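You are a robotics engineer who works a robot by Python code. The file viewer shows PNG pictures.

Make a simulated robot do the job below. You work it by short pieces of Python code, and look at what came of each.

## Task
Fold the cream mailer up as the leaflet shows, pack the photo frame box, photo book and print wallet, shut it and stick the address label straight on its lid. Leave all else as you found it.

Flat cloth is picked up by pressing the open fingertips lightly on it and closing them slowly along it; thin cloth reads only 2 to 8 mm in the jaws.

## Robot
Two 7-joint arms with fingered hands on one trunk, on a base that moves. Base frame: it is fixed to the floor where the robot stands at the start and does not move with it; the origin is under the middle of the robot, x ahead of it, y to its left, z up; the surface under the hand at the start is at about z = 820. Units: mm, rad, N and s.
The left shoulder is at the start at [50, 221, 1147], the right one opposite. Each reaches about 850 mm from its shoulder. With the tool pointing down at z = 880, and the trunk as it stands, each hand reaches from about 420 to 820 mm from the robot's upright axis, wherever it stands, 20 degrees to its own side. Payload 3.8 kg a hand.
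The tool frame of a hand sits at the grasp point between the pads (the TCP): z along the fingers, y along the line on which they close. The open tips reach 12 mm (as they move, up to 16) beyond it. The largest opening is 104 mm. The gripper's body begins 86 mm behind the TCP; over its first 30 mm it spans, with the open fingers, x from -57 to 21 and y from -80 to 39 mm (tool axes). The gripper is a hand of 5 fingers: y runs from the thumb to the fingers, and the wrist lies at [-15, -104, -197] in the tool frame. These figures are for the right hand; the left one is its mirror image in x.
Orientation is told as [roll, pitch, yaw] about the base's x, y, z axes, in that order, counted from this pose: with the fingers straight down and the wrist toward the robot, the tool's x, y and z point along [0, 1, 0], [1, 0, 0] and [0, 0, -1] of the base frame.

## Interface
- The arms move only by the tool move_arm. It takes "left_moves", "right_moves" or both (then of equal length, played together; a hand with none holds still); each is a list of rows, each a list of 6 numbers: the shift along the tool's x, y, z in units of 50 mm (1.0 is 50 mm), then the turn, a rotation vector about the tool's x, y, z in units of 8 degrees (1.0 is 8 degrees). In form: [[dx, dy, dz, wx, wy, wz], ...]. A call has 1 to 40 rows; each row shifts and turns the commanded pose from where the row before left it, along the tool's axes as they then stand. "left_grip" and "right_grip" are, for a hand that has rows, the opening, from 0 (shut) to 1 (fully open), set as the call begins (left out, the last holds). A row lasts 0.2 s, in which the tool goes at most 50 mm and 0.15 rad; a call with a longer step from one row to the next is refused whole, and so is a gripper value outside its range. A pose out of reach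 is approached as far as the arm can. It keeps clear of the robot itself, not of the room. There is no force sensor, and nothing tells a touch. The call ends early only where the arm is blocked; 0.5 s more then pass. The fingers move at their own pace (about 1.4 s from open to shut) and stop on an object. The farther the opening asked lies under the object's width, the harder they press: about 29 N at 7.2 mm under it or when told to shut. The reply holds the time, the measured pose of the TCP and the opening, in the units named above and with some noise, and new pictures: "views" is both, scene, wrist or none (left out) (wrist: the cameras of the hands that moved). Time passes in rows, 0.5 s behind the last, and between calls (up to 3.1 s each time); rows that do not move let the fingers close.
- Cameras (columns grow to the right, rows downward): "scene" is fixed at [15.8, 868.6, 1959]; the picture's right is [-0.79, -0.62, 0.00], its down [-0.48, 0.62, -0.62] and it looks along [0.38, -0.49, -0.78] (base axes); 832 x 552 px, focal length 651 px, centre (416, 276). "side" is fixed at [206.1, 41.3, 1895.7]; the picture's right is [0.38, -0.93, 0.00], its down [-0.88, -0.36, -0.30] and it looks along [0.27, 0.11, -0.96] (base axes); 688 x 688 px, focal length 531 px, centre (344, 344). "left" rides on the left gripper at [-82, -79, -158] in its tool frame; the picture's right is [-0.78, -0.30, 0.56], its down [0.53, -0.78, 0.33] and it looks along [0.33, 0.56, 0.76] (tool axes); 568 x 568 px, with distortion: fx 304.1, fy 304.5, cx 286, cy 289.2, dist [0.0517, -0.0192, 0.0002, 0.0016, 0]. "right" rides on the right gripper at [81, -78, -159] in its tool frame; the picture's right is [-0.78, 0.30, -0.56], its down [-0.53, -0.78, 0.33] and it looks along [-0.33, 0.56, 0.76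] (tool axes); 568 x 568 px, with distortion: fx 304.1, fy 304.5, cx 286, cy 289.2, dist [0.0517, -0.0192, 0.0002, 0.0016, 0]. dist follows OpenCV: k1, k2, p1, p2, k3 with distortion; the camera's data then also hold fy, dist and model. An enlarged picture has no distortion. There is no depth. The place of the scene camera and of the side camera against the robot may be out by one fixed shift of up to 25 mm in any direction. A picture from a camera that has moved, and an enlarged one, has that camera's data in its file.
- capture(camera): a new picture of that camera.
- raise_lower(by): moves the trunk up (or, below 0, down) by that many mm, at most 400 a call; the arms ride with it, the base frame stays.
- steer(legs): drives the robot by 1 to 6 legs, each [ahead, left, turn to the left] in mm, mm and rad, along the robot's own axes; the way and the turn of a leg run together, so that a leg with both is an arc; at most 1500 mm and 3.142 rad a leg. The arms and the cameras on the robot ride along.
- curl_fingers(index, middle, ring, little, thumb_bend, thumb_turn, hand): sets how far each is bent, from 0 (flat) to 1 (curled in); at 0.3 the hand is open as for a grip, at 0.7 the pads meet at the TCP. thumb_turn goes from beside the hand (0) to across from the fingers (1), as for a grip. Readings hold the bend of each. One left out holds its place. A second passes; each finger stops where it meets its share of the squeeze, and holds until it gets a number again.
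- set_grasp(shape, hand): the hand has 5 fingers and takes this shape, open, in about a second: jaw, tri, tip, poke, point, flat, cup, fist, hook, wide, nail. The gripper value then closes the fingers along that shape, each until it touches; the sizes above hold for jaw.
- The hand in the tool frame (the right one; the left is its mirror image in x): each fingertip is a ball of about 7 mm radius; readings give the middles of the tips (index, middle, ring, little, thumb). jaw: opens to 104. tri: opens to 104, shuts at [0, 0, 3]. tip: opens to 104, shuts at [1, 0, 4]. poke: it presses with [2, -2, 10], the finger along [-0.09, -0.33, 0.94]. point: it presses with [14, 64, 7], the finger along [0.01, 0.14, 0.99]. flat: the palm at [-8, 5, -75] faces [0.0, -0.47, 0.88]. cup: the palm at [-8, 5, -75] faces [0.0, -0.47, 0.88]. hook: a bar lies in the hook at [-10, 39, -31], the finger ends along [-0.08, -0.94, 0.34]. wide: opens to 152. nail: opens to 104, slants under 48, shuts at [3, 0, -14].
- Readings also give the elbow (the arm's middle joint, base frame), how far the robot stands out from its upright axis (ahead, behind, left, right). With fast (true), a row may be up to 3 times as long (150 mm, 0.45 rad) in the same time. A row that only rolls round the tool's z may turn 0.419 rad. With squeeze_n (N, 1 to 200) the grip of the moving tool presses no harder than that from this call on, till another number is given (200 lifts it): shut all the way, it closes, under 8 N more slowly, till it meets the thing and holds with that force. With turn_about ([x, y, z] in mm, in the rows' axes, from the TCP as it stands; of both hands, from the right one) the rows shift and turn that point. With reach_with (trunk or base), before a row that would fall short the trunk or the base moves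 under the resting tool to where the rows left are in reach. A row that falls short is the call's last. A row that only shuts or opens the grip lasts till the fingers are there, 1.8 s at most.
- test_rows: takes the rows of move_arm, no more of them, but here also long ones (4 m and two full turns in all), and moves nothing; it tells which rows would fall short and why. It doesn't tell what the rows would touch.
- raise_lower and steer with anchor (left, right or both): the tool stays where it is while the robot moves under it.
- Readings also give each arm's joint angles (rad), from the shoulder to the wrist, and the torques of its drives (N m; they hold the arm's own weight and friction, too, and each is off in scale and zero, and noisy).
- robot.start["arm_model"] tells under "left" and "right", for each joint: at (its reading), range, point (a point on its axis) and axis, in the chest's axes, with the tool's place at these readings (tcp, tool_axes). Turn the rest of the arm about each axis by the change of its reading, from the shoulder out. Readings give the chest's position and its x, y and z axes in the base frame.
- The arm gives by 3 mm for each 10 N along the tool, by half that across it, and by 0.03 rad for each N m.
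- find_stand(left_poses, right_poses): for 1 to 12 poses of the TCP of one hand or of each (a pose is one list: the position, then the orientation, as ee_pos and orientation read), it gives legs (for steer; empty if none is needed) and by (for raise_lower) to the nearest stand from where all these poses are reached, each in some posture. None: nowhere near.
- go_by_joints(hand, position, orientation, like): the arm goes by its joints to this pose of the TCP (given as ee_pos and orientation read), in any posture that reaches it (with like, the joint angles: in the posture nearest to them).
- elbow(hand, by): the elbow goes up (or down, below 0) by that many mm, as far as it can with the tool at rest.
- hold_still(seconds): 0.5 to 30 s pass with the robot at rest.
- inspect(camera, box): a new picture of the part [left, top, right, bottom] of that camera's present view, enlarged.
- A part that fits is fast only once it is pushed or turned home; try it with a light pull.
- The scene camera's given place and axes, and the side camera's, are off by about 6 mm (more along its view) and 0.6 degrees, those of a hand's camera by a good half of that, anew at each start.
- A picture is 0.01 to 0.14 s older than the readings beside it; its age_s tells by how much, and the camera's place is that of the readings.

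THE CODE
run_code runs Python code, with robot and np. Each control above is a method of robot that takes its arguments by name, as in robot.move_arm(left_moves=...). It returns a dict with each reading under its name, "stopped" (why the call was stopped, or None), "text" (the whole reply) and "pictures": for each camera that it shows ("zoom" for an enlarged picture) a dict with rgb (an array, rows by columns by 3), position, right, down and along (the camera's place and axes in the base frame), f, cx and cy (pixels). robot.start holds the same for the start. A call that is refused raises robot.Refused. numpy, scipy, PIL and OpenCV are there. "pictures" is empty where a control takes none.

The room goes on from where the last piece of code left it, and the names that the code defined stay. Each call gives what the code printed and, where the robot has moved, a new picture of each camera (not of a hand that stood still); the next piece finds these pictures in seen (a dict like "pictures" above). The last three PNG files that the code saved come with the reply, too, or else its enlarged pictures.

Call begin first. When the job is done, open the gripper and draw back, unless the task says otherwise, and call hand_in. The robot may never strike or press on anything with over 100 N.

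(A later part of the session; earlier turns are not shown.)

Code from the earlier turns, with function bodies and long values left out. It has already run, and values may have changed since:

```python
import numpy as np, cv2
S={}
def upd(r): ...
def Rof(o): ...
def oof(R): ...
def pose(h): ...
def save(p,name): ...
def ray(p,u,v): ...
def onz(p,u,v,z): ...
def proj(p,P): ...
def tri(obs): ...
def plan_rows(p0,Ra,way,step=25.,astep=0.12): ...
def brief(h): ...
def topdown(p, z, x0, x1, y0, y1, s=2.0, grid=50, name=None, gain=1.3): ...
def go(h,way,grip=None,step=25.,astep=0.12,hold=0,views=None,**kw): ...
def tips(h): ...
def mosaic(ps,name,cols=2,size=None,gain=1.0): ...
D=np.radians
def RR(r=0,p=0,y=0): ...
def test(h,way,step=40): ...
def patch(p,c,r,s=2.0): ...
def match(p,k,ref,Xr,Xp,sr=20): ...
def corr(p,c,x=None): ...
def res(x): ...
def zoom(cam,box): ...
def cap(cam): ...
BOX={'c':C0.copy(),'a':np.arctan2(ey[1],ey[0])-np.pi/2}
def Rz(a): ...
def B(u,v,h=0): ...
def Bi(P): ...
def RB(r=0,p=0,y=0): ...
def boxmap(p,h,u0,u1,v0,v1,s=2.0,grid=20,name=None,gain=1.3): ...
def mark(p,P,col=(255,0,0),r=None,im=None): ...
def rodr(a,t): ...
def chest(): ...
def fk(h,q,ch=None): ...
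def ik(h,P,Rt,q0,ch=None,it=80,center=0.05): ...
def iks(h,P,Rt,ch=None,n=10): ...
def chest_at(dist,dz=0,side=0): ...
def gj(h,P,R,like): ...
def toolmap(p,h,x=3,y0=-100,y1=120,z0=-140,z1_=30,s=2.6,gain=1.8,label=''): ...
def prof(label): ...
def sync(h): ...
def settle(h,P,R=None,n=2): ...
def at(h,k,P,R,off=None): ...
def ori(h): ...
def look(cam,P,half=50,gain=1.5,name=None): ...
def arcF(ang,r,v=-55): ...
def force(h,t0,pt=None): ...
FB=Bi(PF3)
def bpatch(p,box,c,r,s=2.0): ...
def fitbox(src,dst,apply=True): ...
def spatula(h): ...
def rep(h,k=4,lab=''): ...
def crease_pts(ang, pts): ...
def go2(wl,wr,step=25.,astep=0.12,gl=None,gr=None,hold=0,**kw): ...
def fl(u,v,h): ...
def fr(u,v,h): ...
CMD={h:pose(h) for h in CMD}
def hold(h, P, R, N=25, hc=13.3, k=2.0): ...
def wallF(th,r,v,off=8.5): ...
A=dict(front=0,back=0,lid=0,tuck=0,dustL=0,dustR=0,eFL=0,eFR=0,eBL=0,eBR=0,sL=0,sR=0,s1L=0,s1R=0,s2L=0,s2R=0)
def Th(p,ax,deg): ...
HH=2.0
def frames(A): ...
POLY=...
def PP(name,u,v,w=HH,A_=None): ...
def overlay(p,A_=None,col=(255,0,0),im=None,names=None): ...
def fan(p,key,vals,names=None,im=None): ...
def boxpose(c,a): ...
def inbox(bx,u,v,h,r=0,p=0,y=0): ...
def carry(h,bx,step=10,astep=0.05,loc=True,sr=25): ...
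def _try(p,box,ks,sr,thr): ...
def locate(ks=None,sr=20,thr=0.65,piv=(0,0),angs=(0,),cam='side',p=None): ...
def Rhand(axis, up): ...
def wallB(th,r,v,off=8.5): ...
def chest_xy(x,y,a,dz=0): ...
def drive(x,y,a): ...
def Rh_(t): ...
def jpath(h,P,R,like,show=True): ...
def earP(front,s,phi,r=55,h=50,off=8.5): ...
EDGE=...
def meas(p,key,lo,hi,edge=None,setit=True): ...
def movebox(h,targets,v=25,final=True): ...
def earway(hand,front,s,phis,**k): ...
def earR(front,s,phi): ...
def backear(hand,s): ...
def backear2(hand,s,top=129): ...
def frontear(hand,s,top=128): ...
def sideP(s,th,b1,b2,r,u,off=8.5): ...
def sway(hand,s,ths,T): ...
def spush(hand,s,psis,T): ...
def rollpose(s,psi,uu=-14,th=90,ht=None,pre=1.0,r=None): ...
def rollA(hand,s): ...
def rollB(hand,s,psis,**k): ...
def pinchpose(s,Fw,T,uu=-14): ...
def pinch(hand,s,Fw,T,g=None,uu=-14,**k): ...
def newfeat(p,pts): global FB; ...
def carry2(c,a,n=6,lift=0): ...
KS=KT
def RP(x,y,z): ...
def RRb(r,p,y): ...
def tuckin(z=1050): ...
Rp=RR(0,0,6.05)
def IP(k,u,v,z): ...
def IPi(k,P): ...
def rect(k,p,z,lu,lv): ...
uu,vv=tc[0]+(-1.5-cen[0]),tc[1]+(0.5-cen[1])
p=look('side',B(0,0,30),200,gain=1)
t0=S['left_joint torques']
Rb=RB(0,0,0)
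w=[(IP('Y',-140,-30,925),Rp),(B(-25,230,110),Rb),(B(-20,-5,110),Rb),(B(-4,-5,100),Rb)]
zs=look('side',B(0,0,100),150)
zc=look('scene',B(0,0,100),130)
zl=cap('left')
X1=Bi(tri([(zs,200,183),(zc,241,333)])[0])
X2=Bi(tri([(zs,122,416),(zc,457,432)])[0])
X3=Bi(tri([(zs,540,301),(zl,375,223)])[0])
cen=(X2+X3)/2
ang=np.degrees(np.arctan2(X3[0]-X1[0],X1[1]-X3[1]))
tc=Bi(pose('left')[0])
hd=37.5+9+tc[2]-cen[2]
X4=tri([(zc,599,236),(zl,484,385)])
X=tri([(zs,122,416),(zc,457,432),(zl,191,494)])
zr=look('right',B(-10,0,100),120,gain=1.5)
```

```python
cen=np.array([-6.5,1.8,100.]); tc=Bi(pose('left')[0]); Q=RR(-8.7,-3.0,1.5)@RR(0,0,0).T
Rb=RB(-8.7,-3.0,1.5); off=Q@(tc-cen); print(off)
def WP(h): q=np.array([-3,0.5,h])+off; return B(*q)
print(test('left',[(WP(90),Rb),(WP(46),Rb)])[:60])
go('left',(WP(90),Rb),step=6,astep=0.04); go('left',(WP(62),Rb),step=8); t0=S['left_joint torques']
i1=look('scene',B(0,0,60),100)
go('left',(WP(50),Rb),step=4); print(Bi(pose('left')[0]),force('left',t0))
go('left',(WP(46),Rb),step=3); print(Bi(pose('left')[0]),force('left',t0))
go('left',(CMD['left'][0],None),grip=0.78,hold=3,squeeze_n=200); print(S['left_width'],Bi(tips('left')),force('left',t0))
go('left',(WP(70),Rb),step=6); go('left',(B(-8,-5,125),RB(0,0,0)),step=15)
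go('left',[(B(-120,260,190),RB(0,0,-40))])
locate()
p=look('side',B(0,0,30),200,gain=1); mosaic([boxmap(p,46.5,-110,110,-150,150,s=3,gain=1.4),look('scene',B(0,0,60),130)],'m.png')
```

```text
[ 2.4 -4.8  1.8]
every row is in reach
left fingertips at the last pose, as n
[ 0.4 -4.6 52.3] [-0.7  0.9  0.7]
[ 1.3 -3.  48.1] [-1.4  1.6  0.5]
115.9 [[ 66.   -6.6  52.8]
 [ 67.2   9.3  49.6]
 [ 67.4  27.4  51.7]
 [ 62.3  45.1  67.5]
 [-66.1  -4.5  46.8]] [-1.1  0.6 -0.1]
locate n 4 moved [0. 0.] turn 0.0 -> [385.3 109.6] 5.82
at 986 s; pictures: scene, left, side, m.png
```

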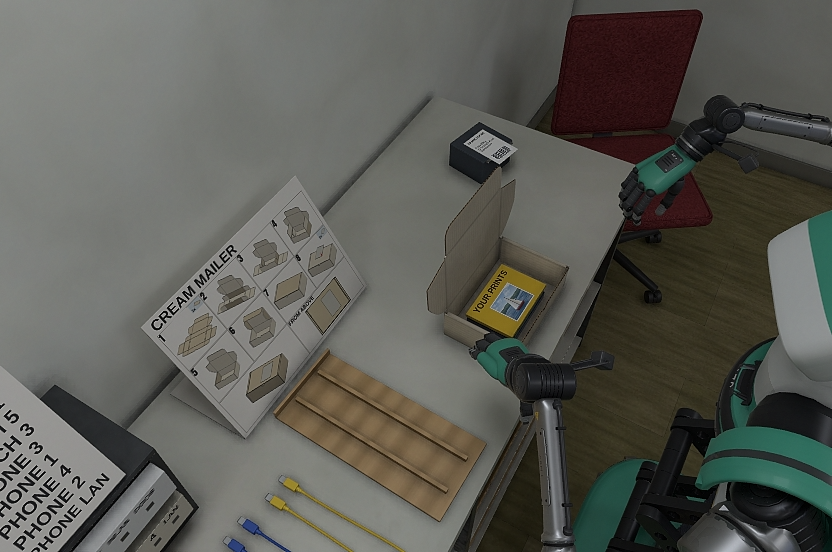

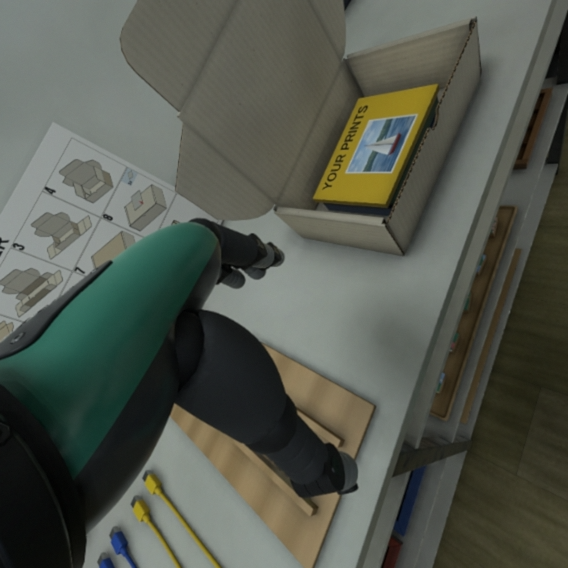

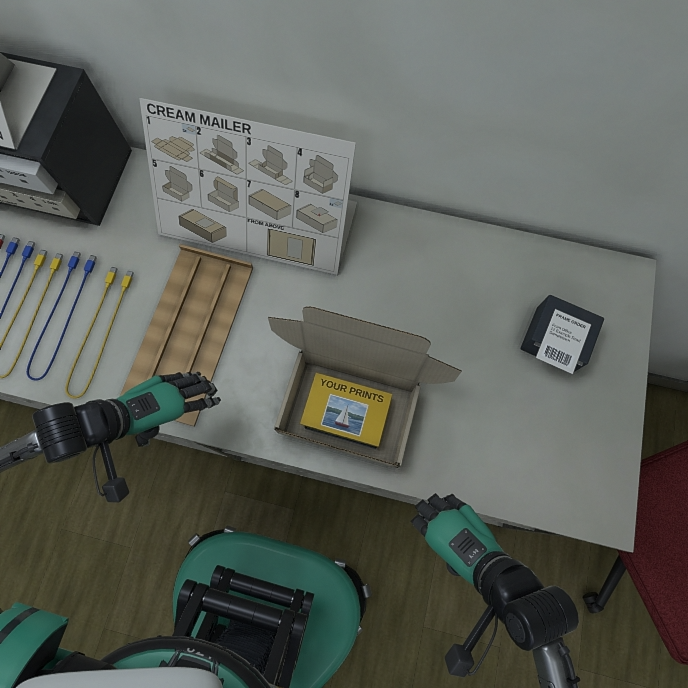

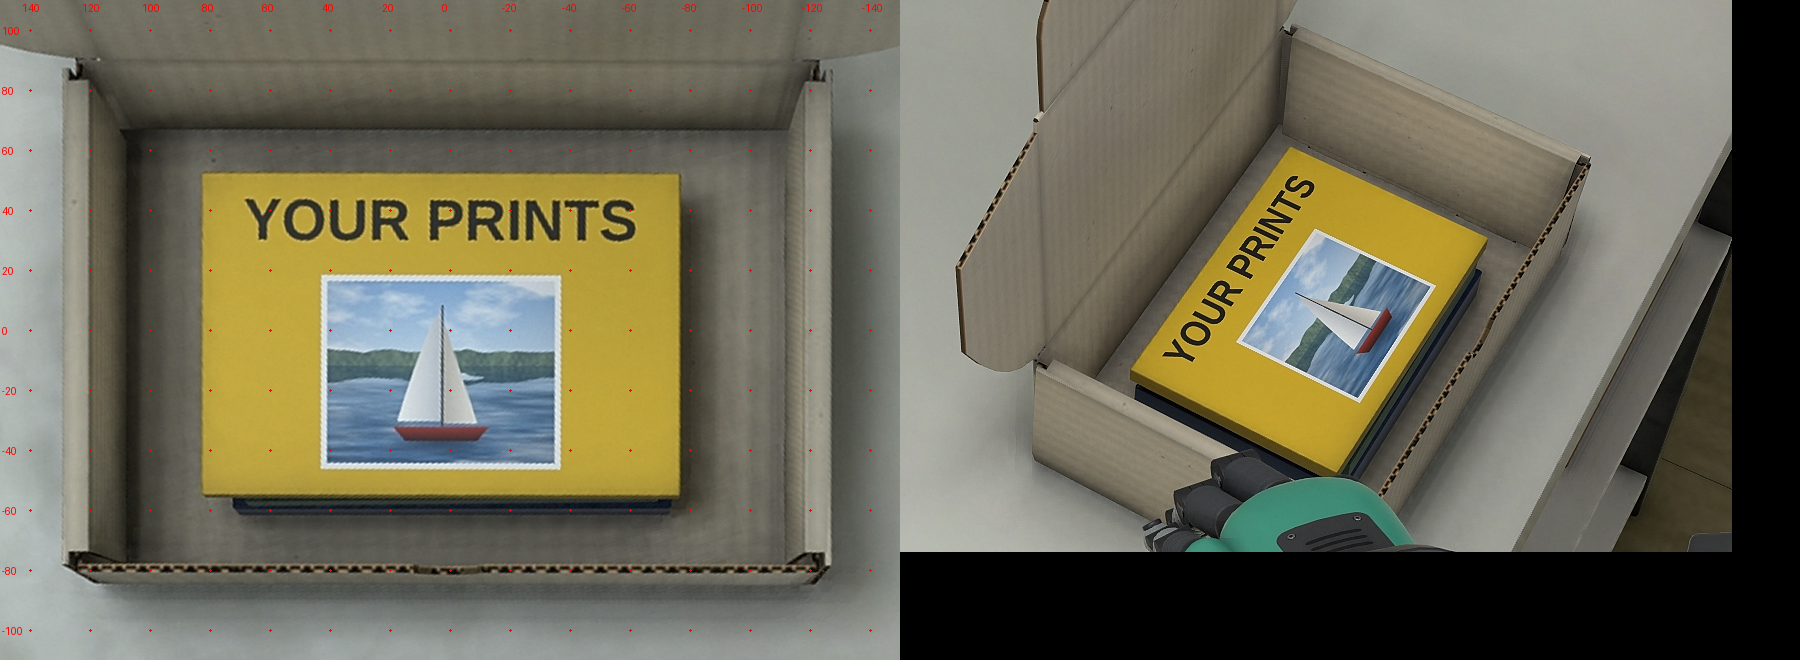

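```python
print(POLY['dustR'],POLY['tuck'],POLY['lid'],EDGE['tuck'],EDGE['lid'],EDGE['dustR'],EDGE['back'])
upd(robot.set_grasp(shape='jaw',hand='left'))
tuckin()
q=B(-570,0); drive(q[0],q[1],5.8)
locate()
A.update(back=86.5,lid=0,tuck=0)
zs=look('side',B(80,0,170),220); zc=look('scene',B(80,0,170),200)
meas(zs,'back',75,97); meas(zs,'dustL',-20,30); meas(zs,'dustR',-20,30)
mosaic([overlay(zs,names=['lid','tuck','dustL','dustR','back','front']),overlay(zc,names=['lid','tuck','dustL','dustR','back','front'])],'a.png')
```

```text
[(154, -112), (160, -130), (178, -150), (220, -176), (277, -176), (299, -112)] [(306, -107), (358, -107), (373, -92), (373, 92), (358, 107), (306, 107)] [(152, -112), (306, -112), (306, 112), (152, 112)] ('tuck', [(373, -85), (373, -81), (373, -77), (373, -73), (373, -69), (373, -65), (373, -61), (373, -57), (373, -53), (373, -49), (373, -45), (373, -41), (373, -37), (373, -33), (373, -29), (373, -25), (373, -21), (373, -17), (373, -13), (373, -9), (373, -5), (373, -1), (373, 3), (373, 7), (373, 11), (373, 15), (373, 19), (373, 23), (373, 27), (373, 31), (373, 35), (373, 39), (373, 43), (373, 47), (373, 51), (373, 55), (373, 59), (373, 63), (373, 67), (373, 71), (373, 75), (373, 79), (373, 83)]) ('tuck', [(373, -85), (373, -81), (373, -77), (373, -73), (373, -69), (373, -65), (373, -61), (373, -57), (373, -53), (373, -49), (373, -45), (373, -41), (373, -37), (373, -33), (373, -29), (373, -25), (373, -21), (373, -17), (373, -13), (373, -9), (373, -5), (373, -1), (373, 3), (373, 7), (373, 11), (373, 15), (373, 19), (373, 23), (373, 27), (373, 31), (373, 35), (373, 39), (373, 43), (373, 47), (373, 51), (373, 55), (373, 59), (373, 63), (373, 67), (373, 71), (373, 75), (373, 79), (373, 83)]) ('dustR', [(292.8125, -130), (292.125, -132), (291.4375, -134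), (290.75, -136), (290.0625, -138), (289.375, -140), (288.6875, -142), (288.0, -144), (287.3125, -146), (286.625, -148), (285.9375, -150), (285.25, -152), (284.5625, -154), (283.875, -156), (283.1875, -158), (282.5, -160), (281.8125, -162), (281.125, -164), (280.4375, -166), (279.75, -168), (279.0625, -170), (278.375, -172), (277.6875, -174)]) ('tuck', [(373, -85), (373, -81), (373, -77), (373, -73), (373, -69), (373, -65), (373, -61), (373, -57), (373, -53), (373, -49), (373, -45), (373, -41), (373, -37), (373, -33), (373, -29), (373, -25), (373, -21), (373, -17), (373, -13), (373, -9), (373, -5), (373, -1), (373, 3), (373, 7), (373, 11), (373, 15), (373, 19), (373, 23), (373, 27), (373, 31), (373, 35), (373, 39), (373, 43), (373, 47), (373, 51), (373, 55), (373, 59), (373, 63), (373, 67), (373, 71), (373, 75), (373, 79), (373, 83)])
drive None [-180.9, 52.5, 0.101]
locate n 4 moved [0. 0.] turn 0.0 -> [385.3 109.6] 5.82
back 86.5 score 0.61; dustL -0.5 score 0.60; dustR 1.5 score 0.54;
at 992 s; pictures: scene, right, left, side, a.png
```

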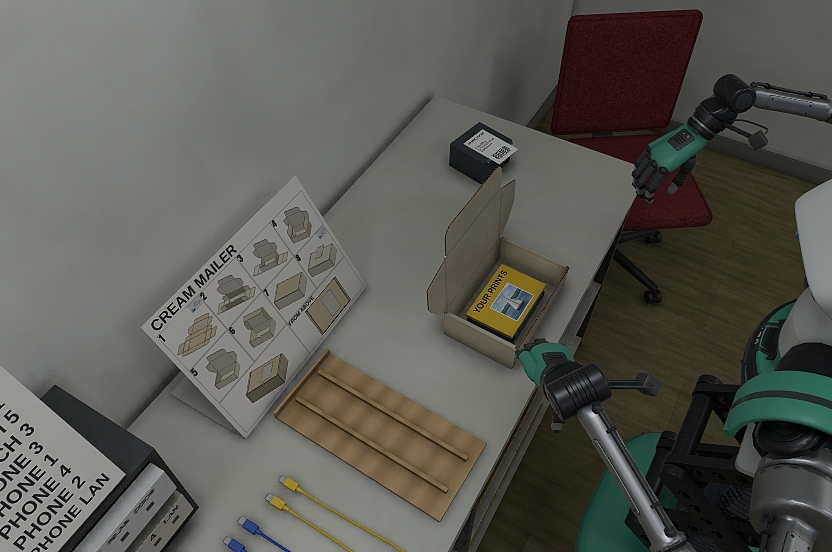

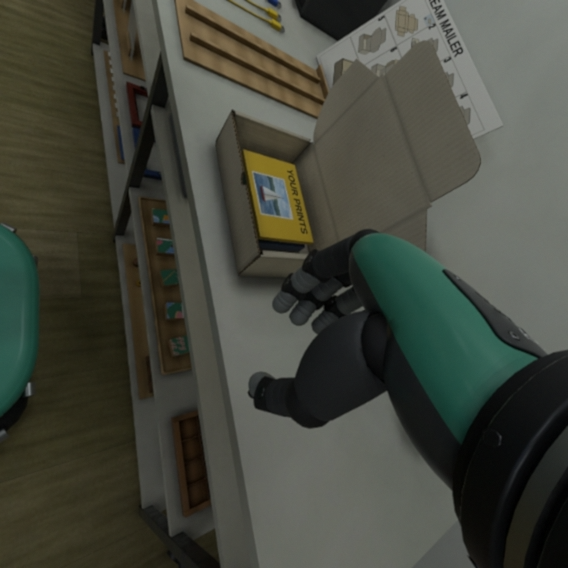

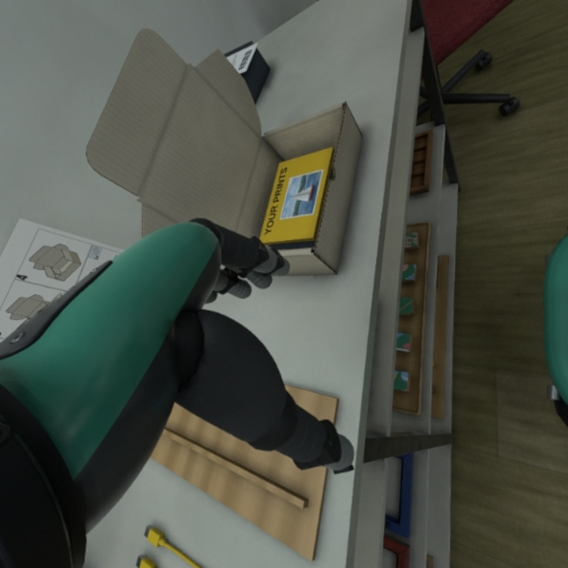

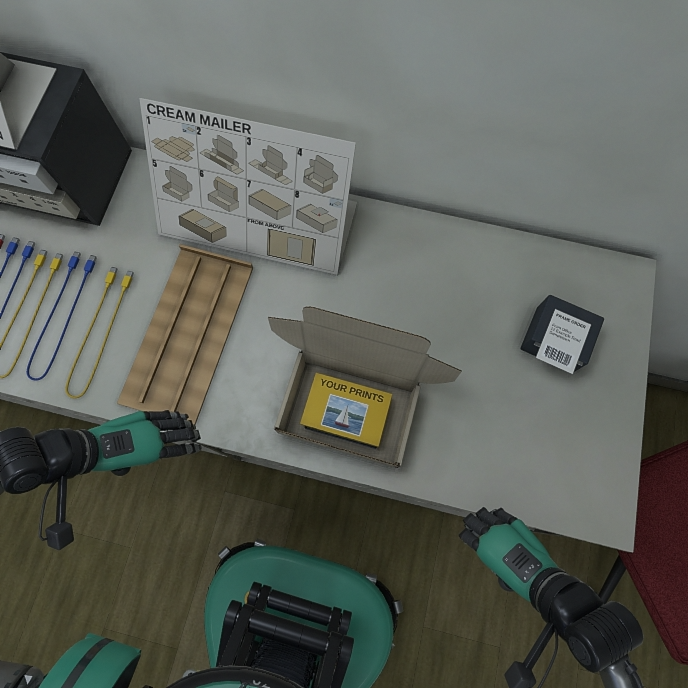

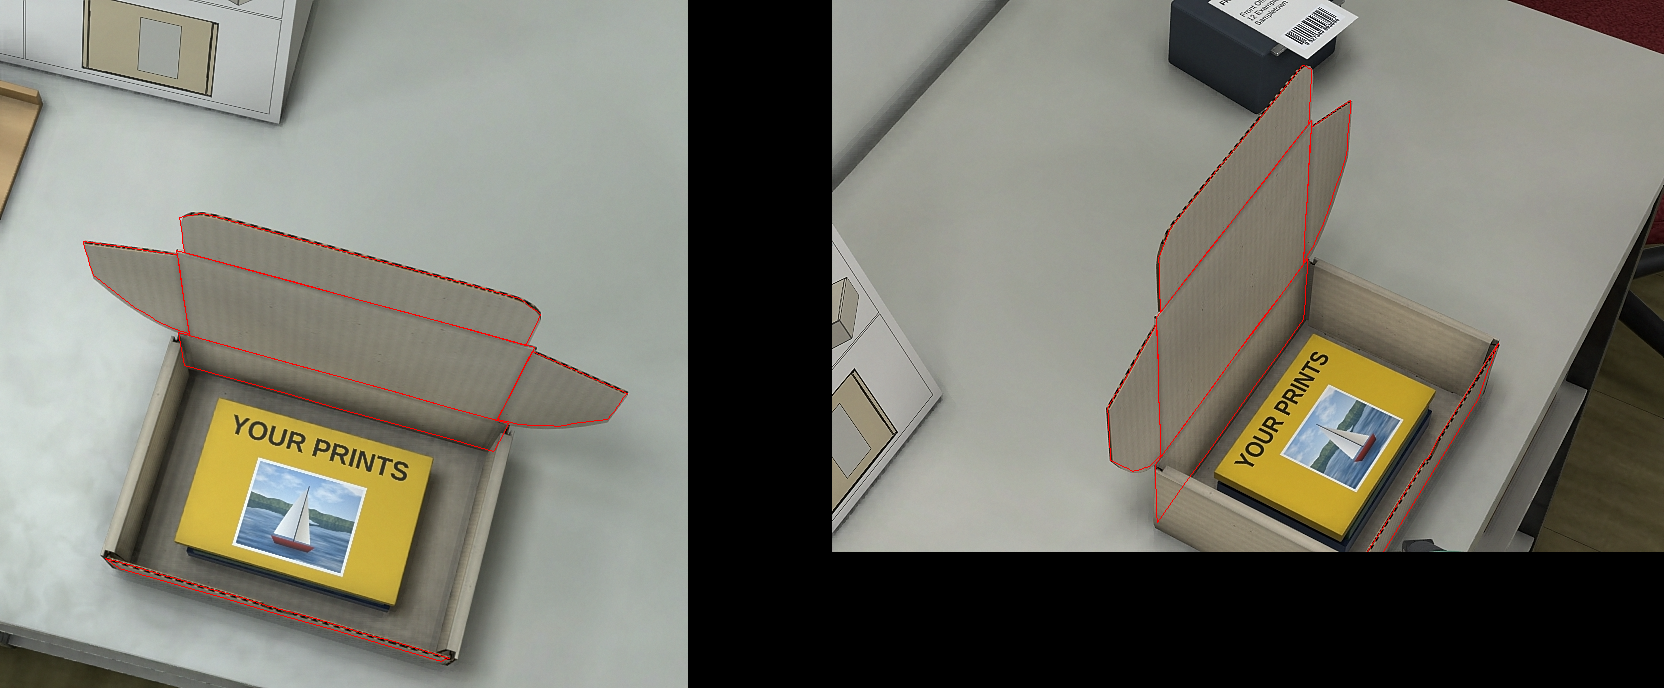

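```python
upd(robot.set_grasp(shape='tri',hand='right')); upd(robot.hold_still(seconds=1.0))
for g in (0.4,0.15,0.05):
    go('right',(CMD['right'][0],None),grip=g,hold=3); print(g,S['right_width'],S['right_fingertips'])
go('right',(CMD['right'][0],None),grip=0.4,hold=2)
def tuckpose(lam,th,pitch,v=-10,r=45,off=0,back=88):
    R=RB(0,pitch,0); P=PP('tuck',306+r,v,HH-off,{**A,'back':back,'lid':lam,'tuck':th}); return P-R@[0,0,3.3],R
w=[(B(-20,-100,360),RB(0,-10,20)),(B(95,-10,335),RB(0,-10,0)),tuckpose(0,0,-10,back=86.5),tuckpose(2,8,-45),tuckpose(5,30,-65),tuckpose(7,60,-80),tuckpose(7,95,-80)]
for i in range(2,len(w)+1): print(i,Bi(w[i-1][0]),test('right',w[:i])[:260].split('\n')[0])
print(S['trunk travel left (down, up)'],S['chest position'])
```

```text
0.4 41.4 [[8.4, 28.2, 3.8], [-9.7, 28.6, 4.2], [-25.9, -7.2, -55.1], [-37.2, -7.4, -61.1], [0.0, -28.3, 3.3]]
0.15 13.6 [[9.0, 15.5, 4.0], [-9.4, 15.1, 3.6], [-25.9, -7.2, -55.1], [-36.8, -7.9, -62.3], [0.0, -15.1, 2.6]]
0.05 5.2 [[9.1, 9.8, 4.5], [-8.0, 10.2, 4.0], [-25.9, -7.2, -55.1], [-35.4, -7.9, -61.6], [0.2, -10.0, 3.4]]
2 [ 95. -10. 335.] every row is in reach
3 [ 95.  -10.  276.7] every row is in reach
4 [ 73.  -10.  275.9] every row is in reach
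5 [ 46.  -10.  267.9] every row is in reach
6 [ 24.1 -10.  248. ] every row is in reach
7 [ 20.6 -10.  221.1] every row is in reach
[-224.0, 232.0] [-170.2, 51.1, 1151.9]
at 1004 s; pictures: scene, side
```

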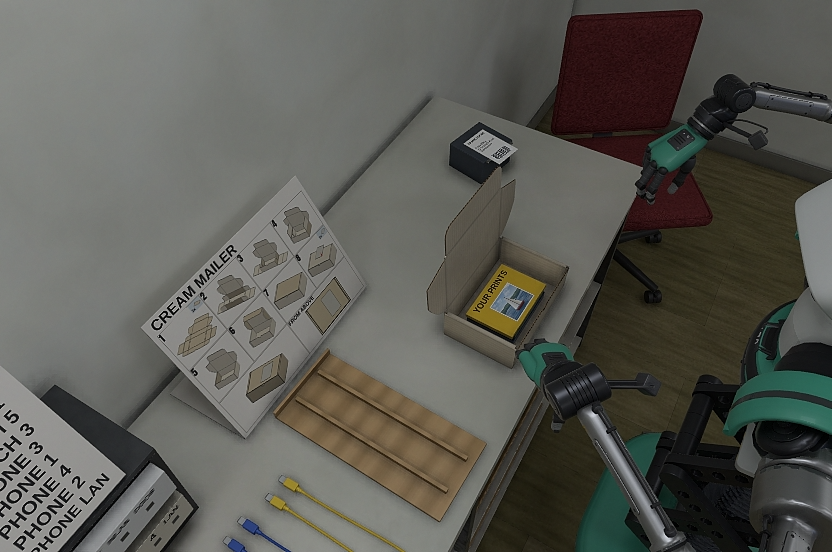

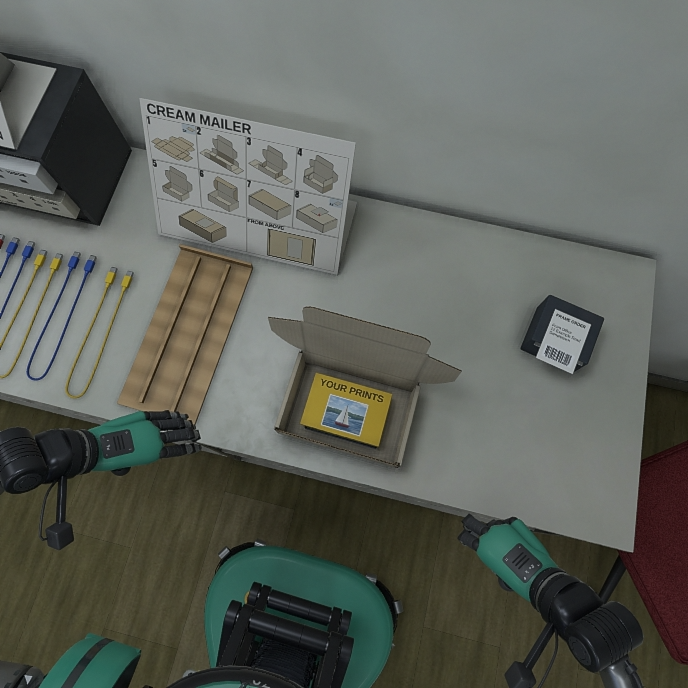

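```python
def lidlook(name='a.png',guess=None,P=None,extra=[],m=True):
    if guess: A.update(guess)
    P=B(40,0,170) if P is None else P
    zs=look('side',P,200); zc=look('scene',P,180)
    if m:
        meas(zc,'lid',A['lid']-20,A['lid']+20,edge='dustL'); meas(zc,'tuck',A['tuck']-30,A['tuck']+30); print()
    nm=['lid','tuck','dustL','dustR','front']
    mosaic([overlay(zs,names=nm),overlay(zc,names=nm)]+extra,name); return zs,zc
go('right',w[:2],grip=0.4); go('right',(w[2][0]+[0,0,10],w[2][1]),step=10); settle('right',*w[2])
go('right',(CMD['right'][0],None),grip=0.0,hold=2); t0=S['right_joint torques']
print(Bi(tips('right'))[[0,1,4]])
go('right',[tuckpose(1,3,-28,back=87),tuckpose(2,8,-45),tuckpose(4,18,-56),tuckpose(5,30,-65)],step=5,astep=0.06)
print(Bi(tips('right'))[[0,1,4]],force('right',t0))
locate(); lidlook(guess=dict(back=88,lid=5,tuck=30),extra=[cap('left')]);
```

```text
[[ 99.6  -0.8 273.5]
 [ 99.5 -21.  274.6]
 [ 87.5 -11.2 273.7]]
[[ 50.7  -2.2 270.6]
 [ 51.6 -17.8 272. ]
 [ 44.2 -10.5 261.2]] [-5.7 -3.8  0.5]
locate failed
lid 24.5 score 0.61; tuck 0.0 score 0.89;
at 1021 s; pictures: scene, right, side, a.png
```

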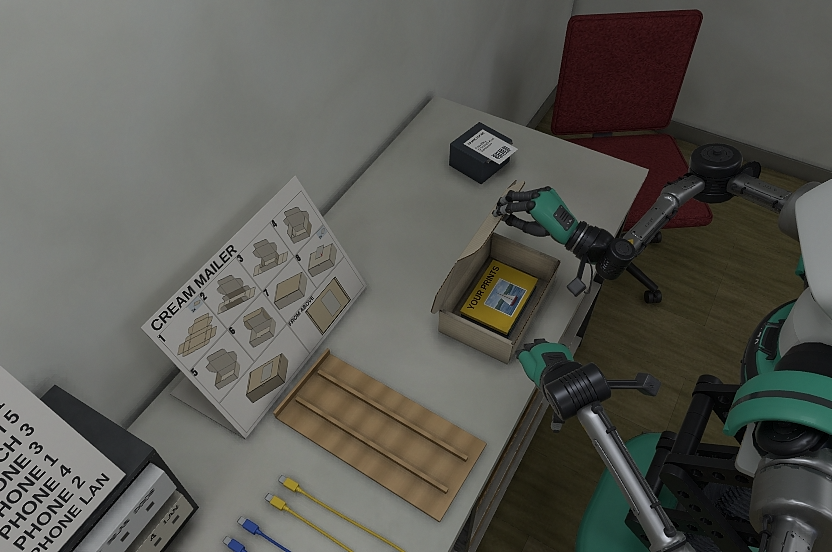

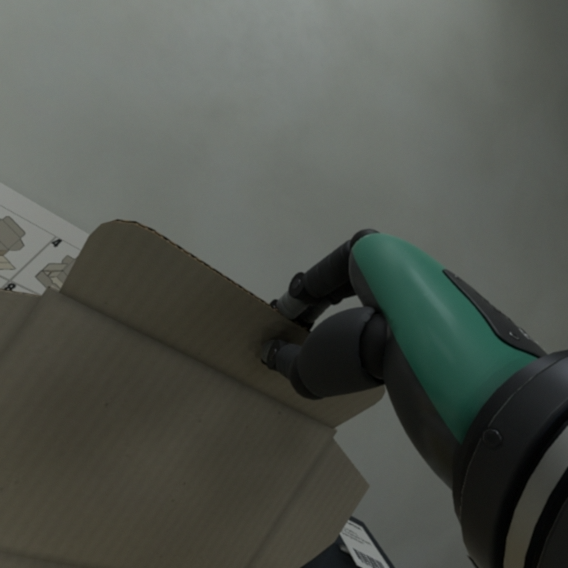

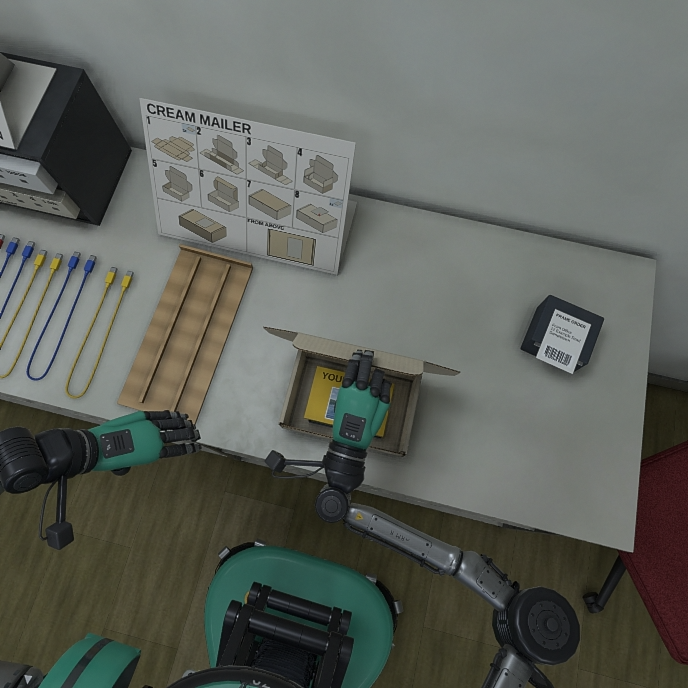

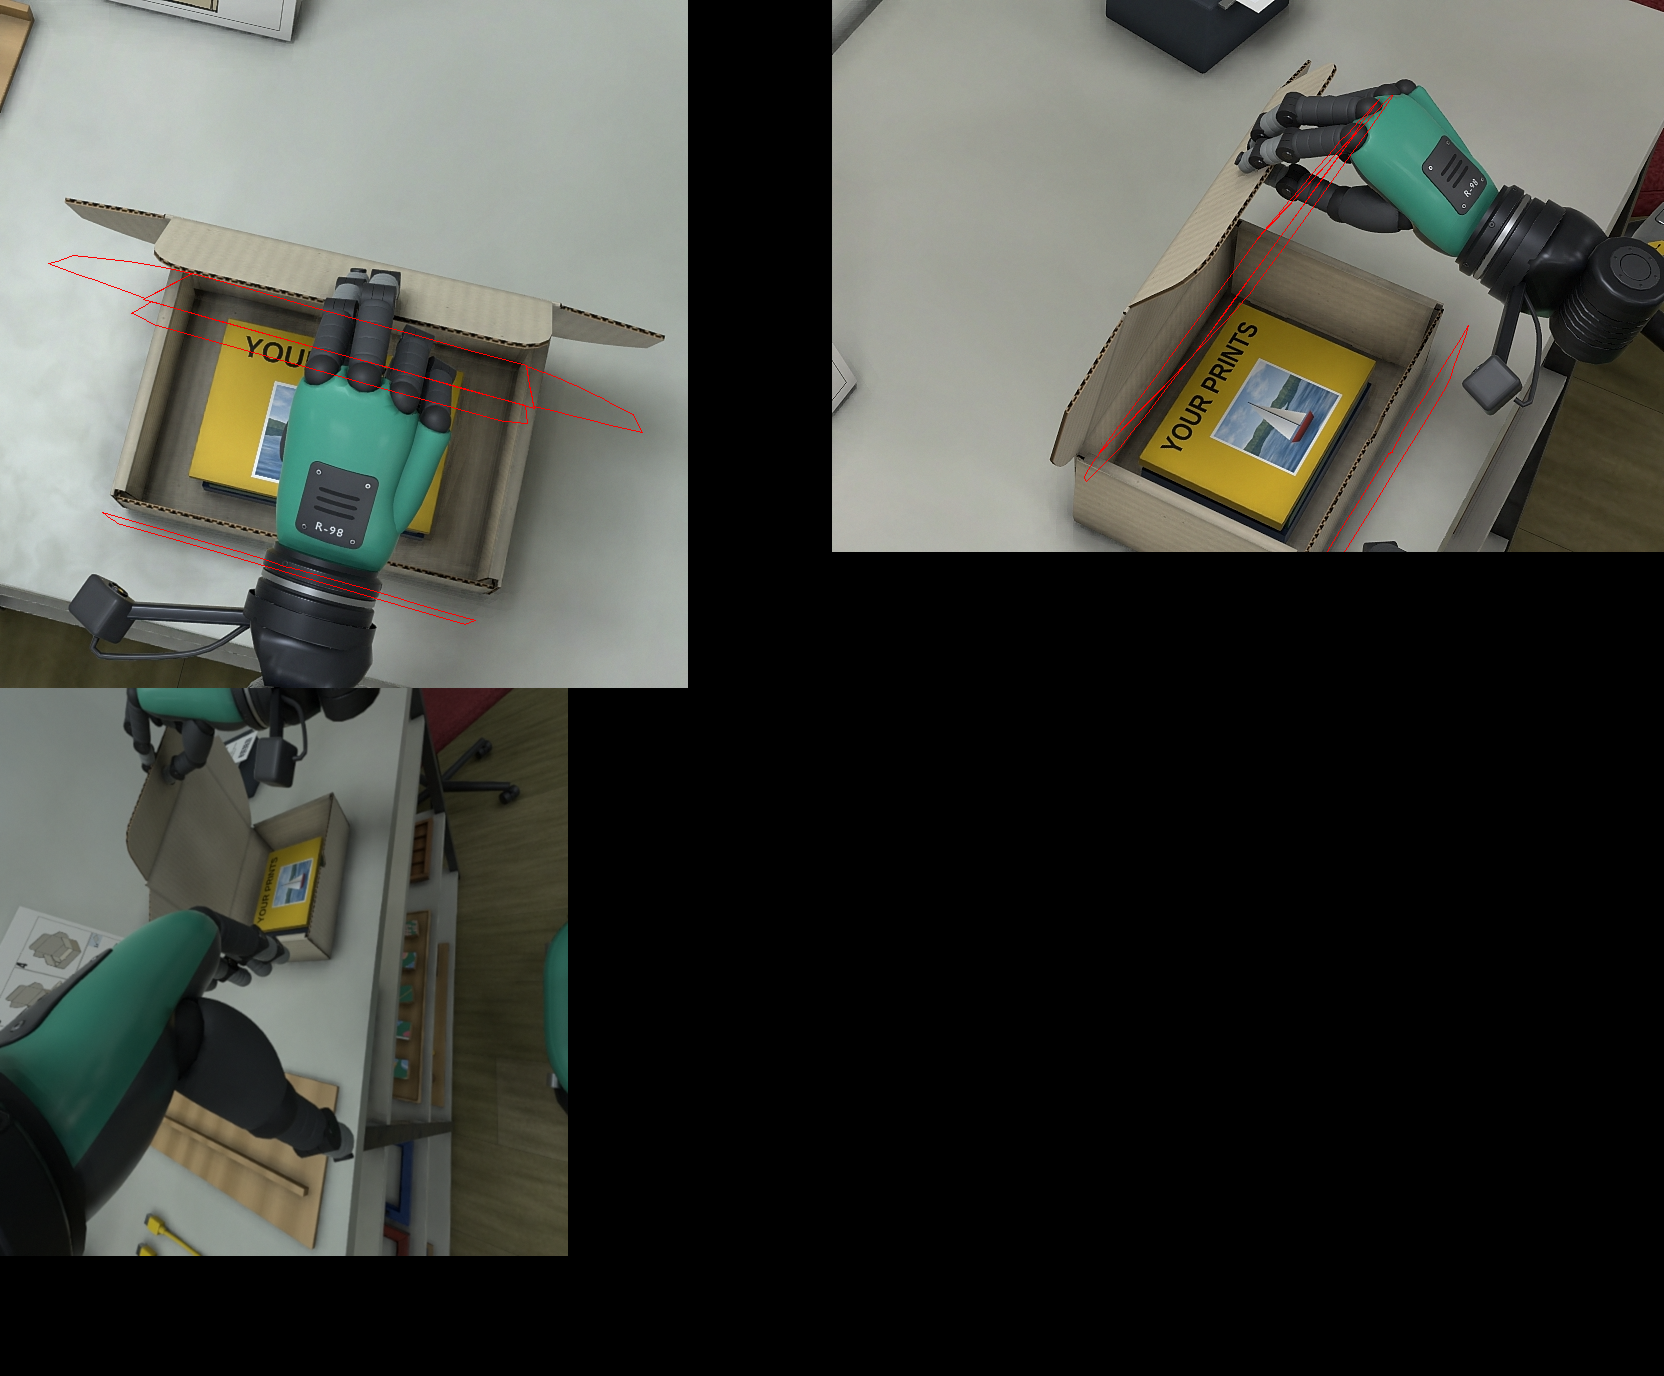

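```python
from scipy.optimize import least_squares
def fitpts(obs,keys,box=True):
    x0=np.r_[[A[k] for k in keys],0,0,0]; c0=BOX['c'].copy(); a0=BOX['a']
    def setx(x):
        for k,v in zip(keys,x): A[k]=float(v)
        if box: BOX['c']=c0+x[-3:-1]; BOX['a']=a0+D(x[-1])
    def f(x):
        setx(x); return np.concatenate([proj(p,PP(n,u,v))[0]-np.array(px) for p,px,n,u,v in obs]+[x[-3:]*1e-3])
    r=least_squares(f,x0,loss='soft_l1',f_scale=2); setx(r.x)
    print({k:round(A[k],1) for k in keys},'box',BOX['c'],'%.2f'%np.degrees(BOX['a']),'res',np.abs(r.fun[:-3]).reshape(-1,2).max(1).round(1))
A.update(back=88,lid=5,tuck=30)
zs=look('side',B(40,0,170),200); zc=look('scene',B(40,0,170),180)
fitpts([(zs,(116,493),'front',-152,120),(zs,(493,587),'front',-152,-120),(zs,(66,200),'dustL',277,176),(zs,(664,337),'dustR',277,-176),(zc,(610,309),'front',-152,-120),(zc,(234,412),'dustL',277,176),(zc,(478,61),'dustR',277,-176),(zs,(165,262),'tuck',373,92),(zs,(532,347),'tuck',373,-92),(zc,(503,68),'tuck',373,-92)],['lid','tuck'])
lidlook(m=False); print(KS,FB[KS]); locate(ks=[KS[0],KS[2]])
```

```text
{'lid': 11.0, 'tuck': 28.2} box [403.1 109.6] 8.29 res [ 2.5  0.5  1.3  2.8  1.6  0.9  1.6  9.9 10.3  1.7]
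[36, 37, 38, 39, 40] [[ -80. -120.   73.]
 [  80. -120.   73.]
 [ -80.  120.   73.]
 [  80.  120.   73.]
 [ -81.    0.   73.]]
locate n 2 moved [-1.   0.2] turn 0.2 -> [402.  109.8] 8.53
at 1026 s; pictures: a.png
```

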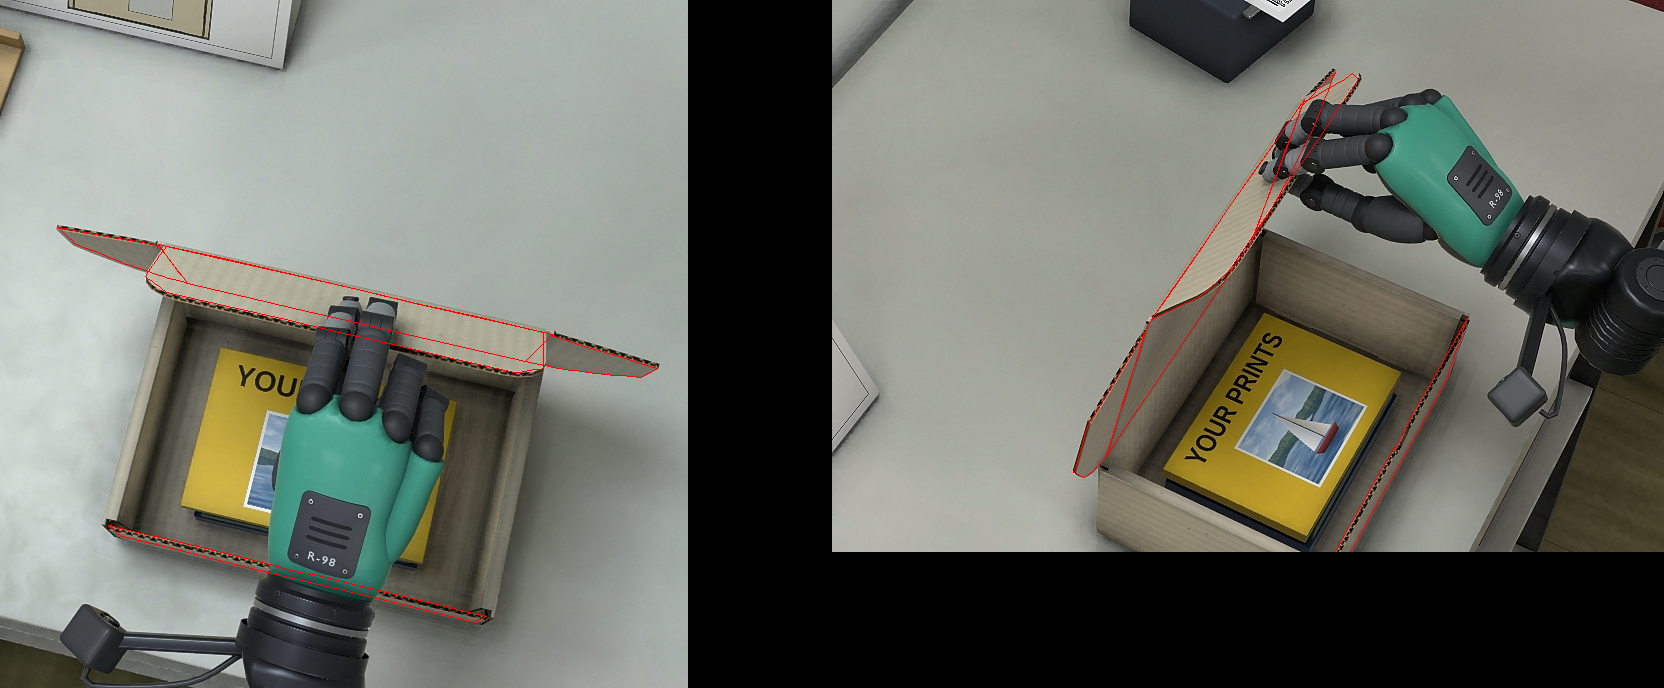

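```python
upd(robot.set_grasp(shape='tri',hand='left')); upd(robot.hold_still(seconds=1.0))
Rg=RB(0,-8,-90)
wl=[(B(-30,170,150),Rg),(B(-20,121,110),Rg),(B(-20,120,48),Rg)]
print(test('left',wl)[:60])
go('left',wl[:2],grip=0.35,step=20); go('left',wl[2:],step=12); settle('left',*wl[2]); go('left',(CMD['left'][0],None),grip=0.0,hold=2)
print(Bi(tips('left'))[[0,1,4]])
KFr=[KS[0],KS[2],KS[4]]
locate(ks=KFr)
tp=tips('right'); M=(tp[0]+tp[1])/4+tp[4]/2; q=np.linalg.inv(frames(A)['tuck'])@np.r_[Bi(M),1]; print('pin',q,Bi(CMD['right'][0]),Bi(pose('right')[0]))
```

```text
every row is in reach
left fingertips at the last pose, as n
[[-29.2 110.5  44.3]
 [-10.4 111.3  45.7]
 [-19.6 129.2  44.2]]
locate n 2 moved [ 0.  -0.3] turn -0.2 -> [402.1 109.5] 8.29
pin [352.4 -10.8  -0.8   1. ] [ 28.9  -9.4 267.9] [ 29.6 -10.1 268.7]
at 1039 s; pictures: scene, left, side, 1171_zoom.png
```

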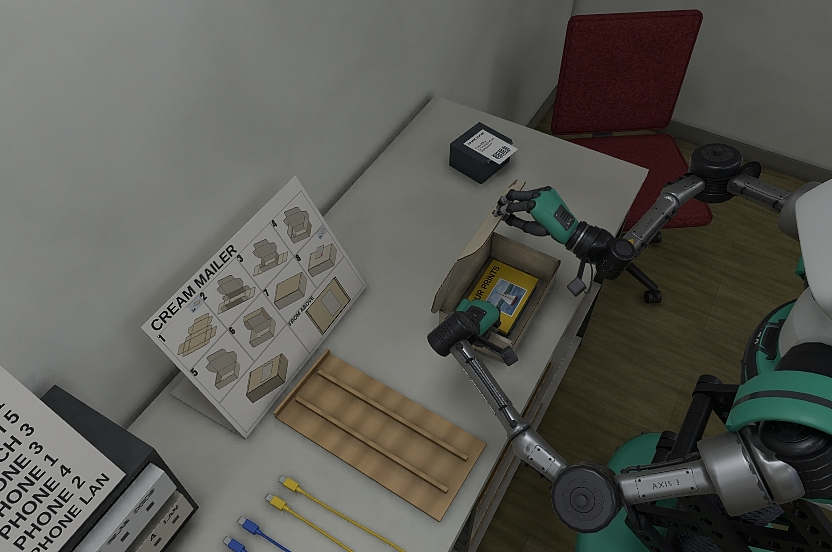

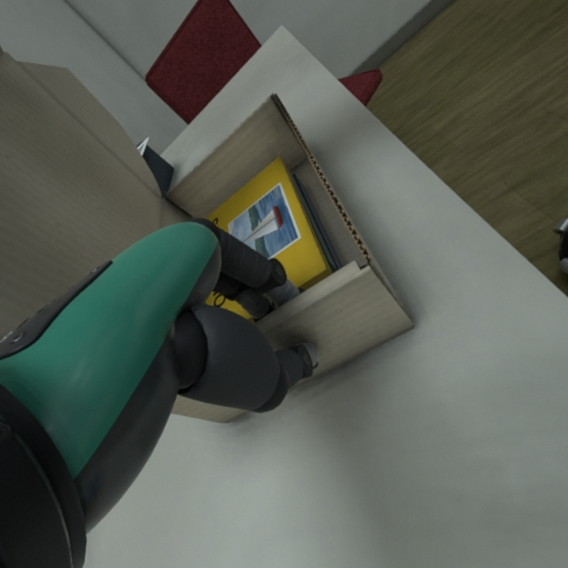

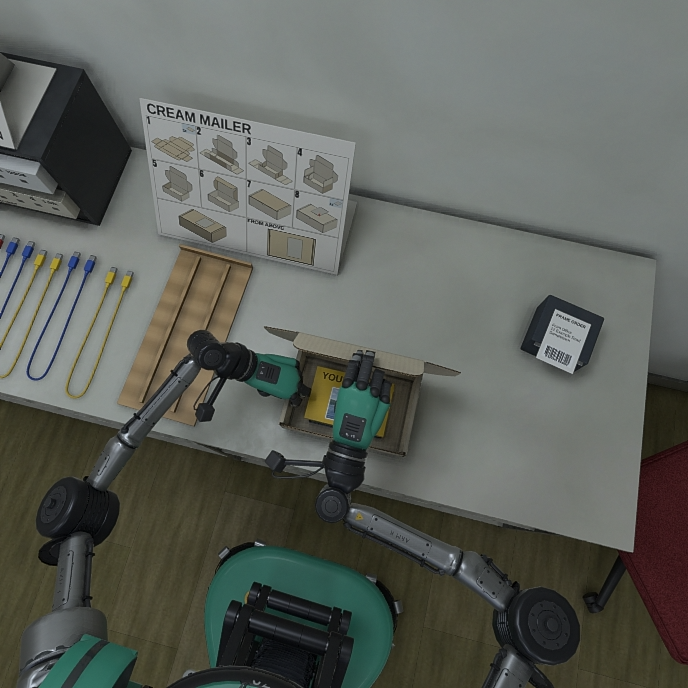

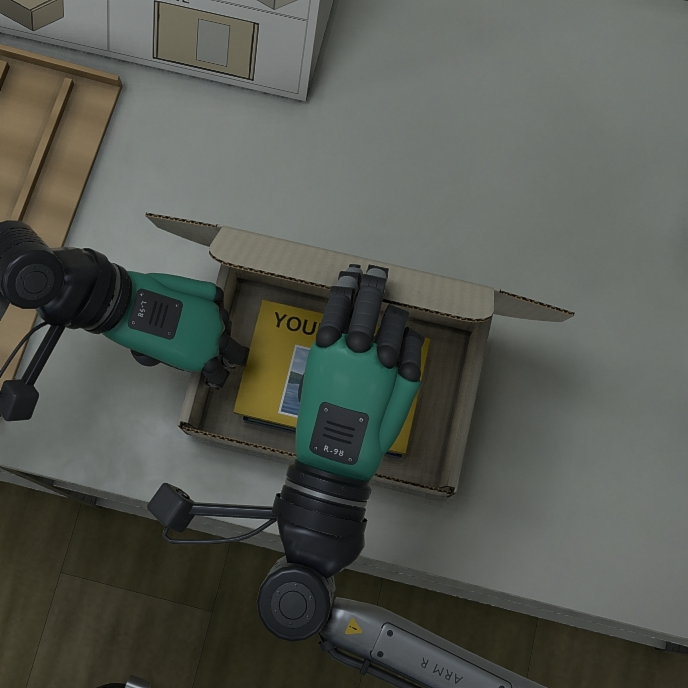

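```python
wt=[tuckpose(10,40,-73,r=46),tuckpose(9,52,-80,r=46),tuckpose(8,65,-85,r=46)]
print(test('right',wt+[tuckpose(8,92,-90,r=46)])[:100])
go('right',wt,step=5,astep=0.06); print(Bi(tips('right'))[[0,1,4]],force('right',t0))
locate(ks=KFr); lidlook(guess=dict(lid=8,tuck=65));
```

```text
every row is in reach
right fingertips at the last pose, as now bent (base frame): [[422.0, 110.0, 1
[[ 21.9  -1.3 249.4]
 [ 20.7 -19.  250.7]
 [ 19.6 -10.3 238.8]] [-9.1 -5.6 -8.7]
locate n 2 moved [1.4 0.5] turn 0.2 -> [403.5 110. ] 8.53
lid 10.0 score 0.66; tuck 60.5 score 0.66;
at 1041 s; pictures: scene, right, side, a.png
```

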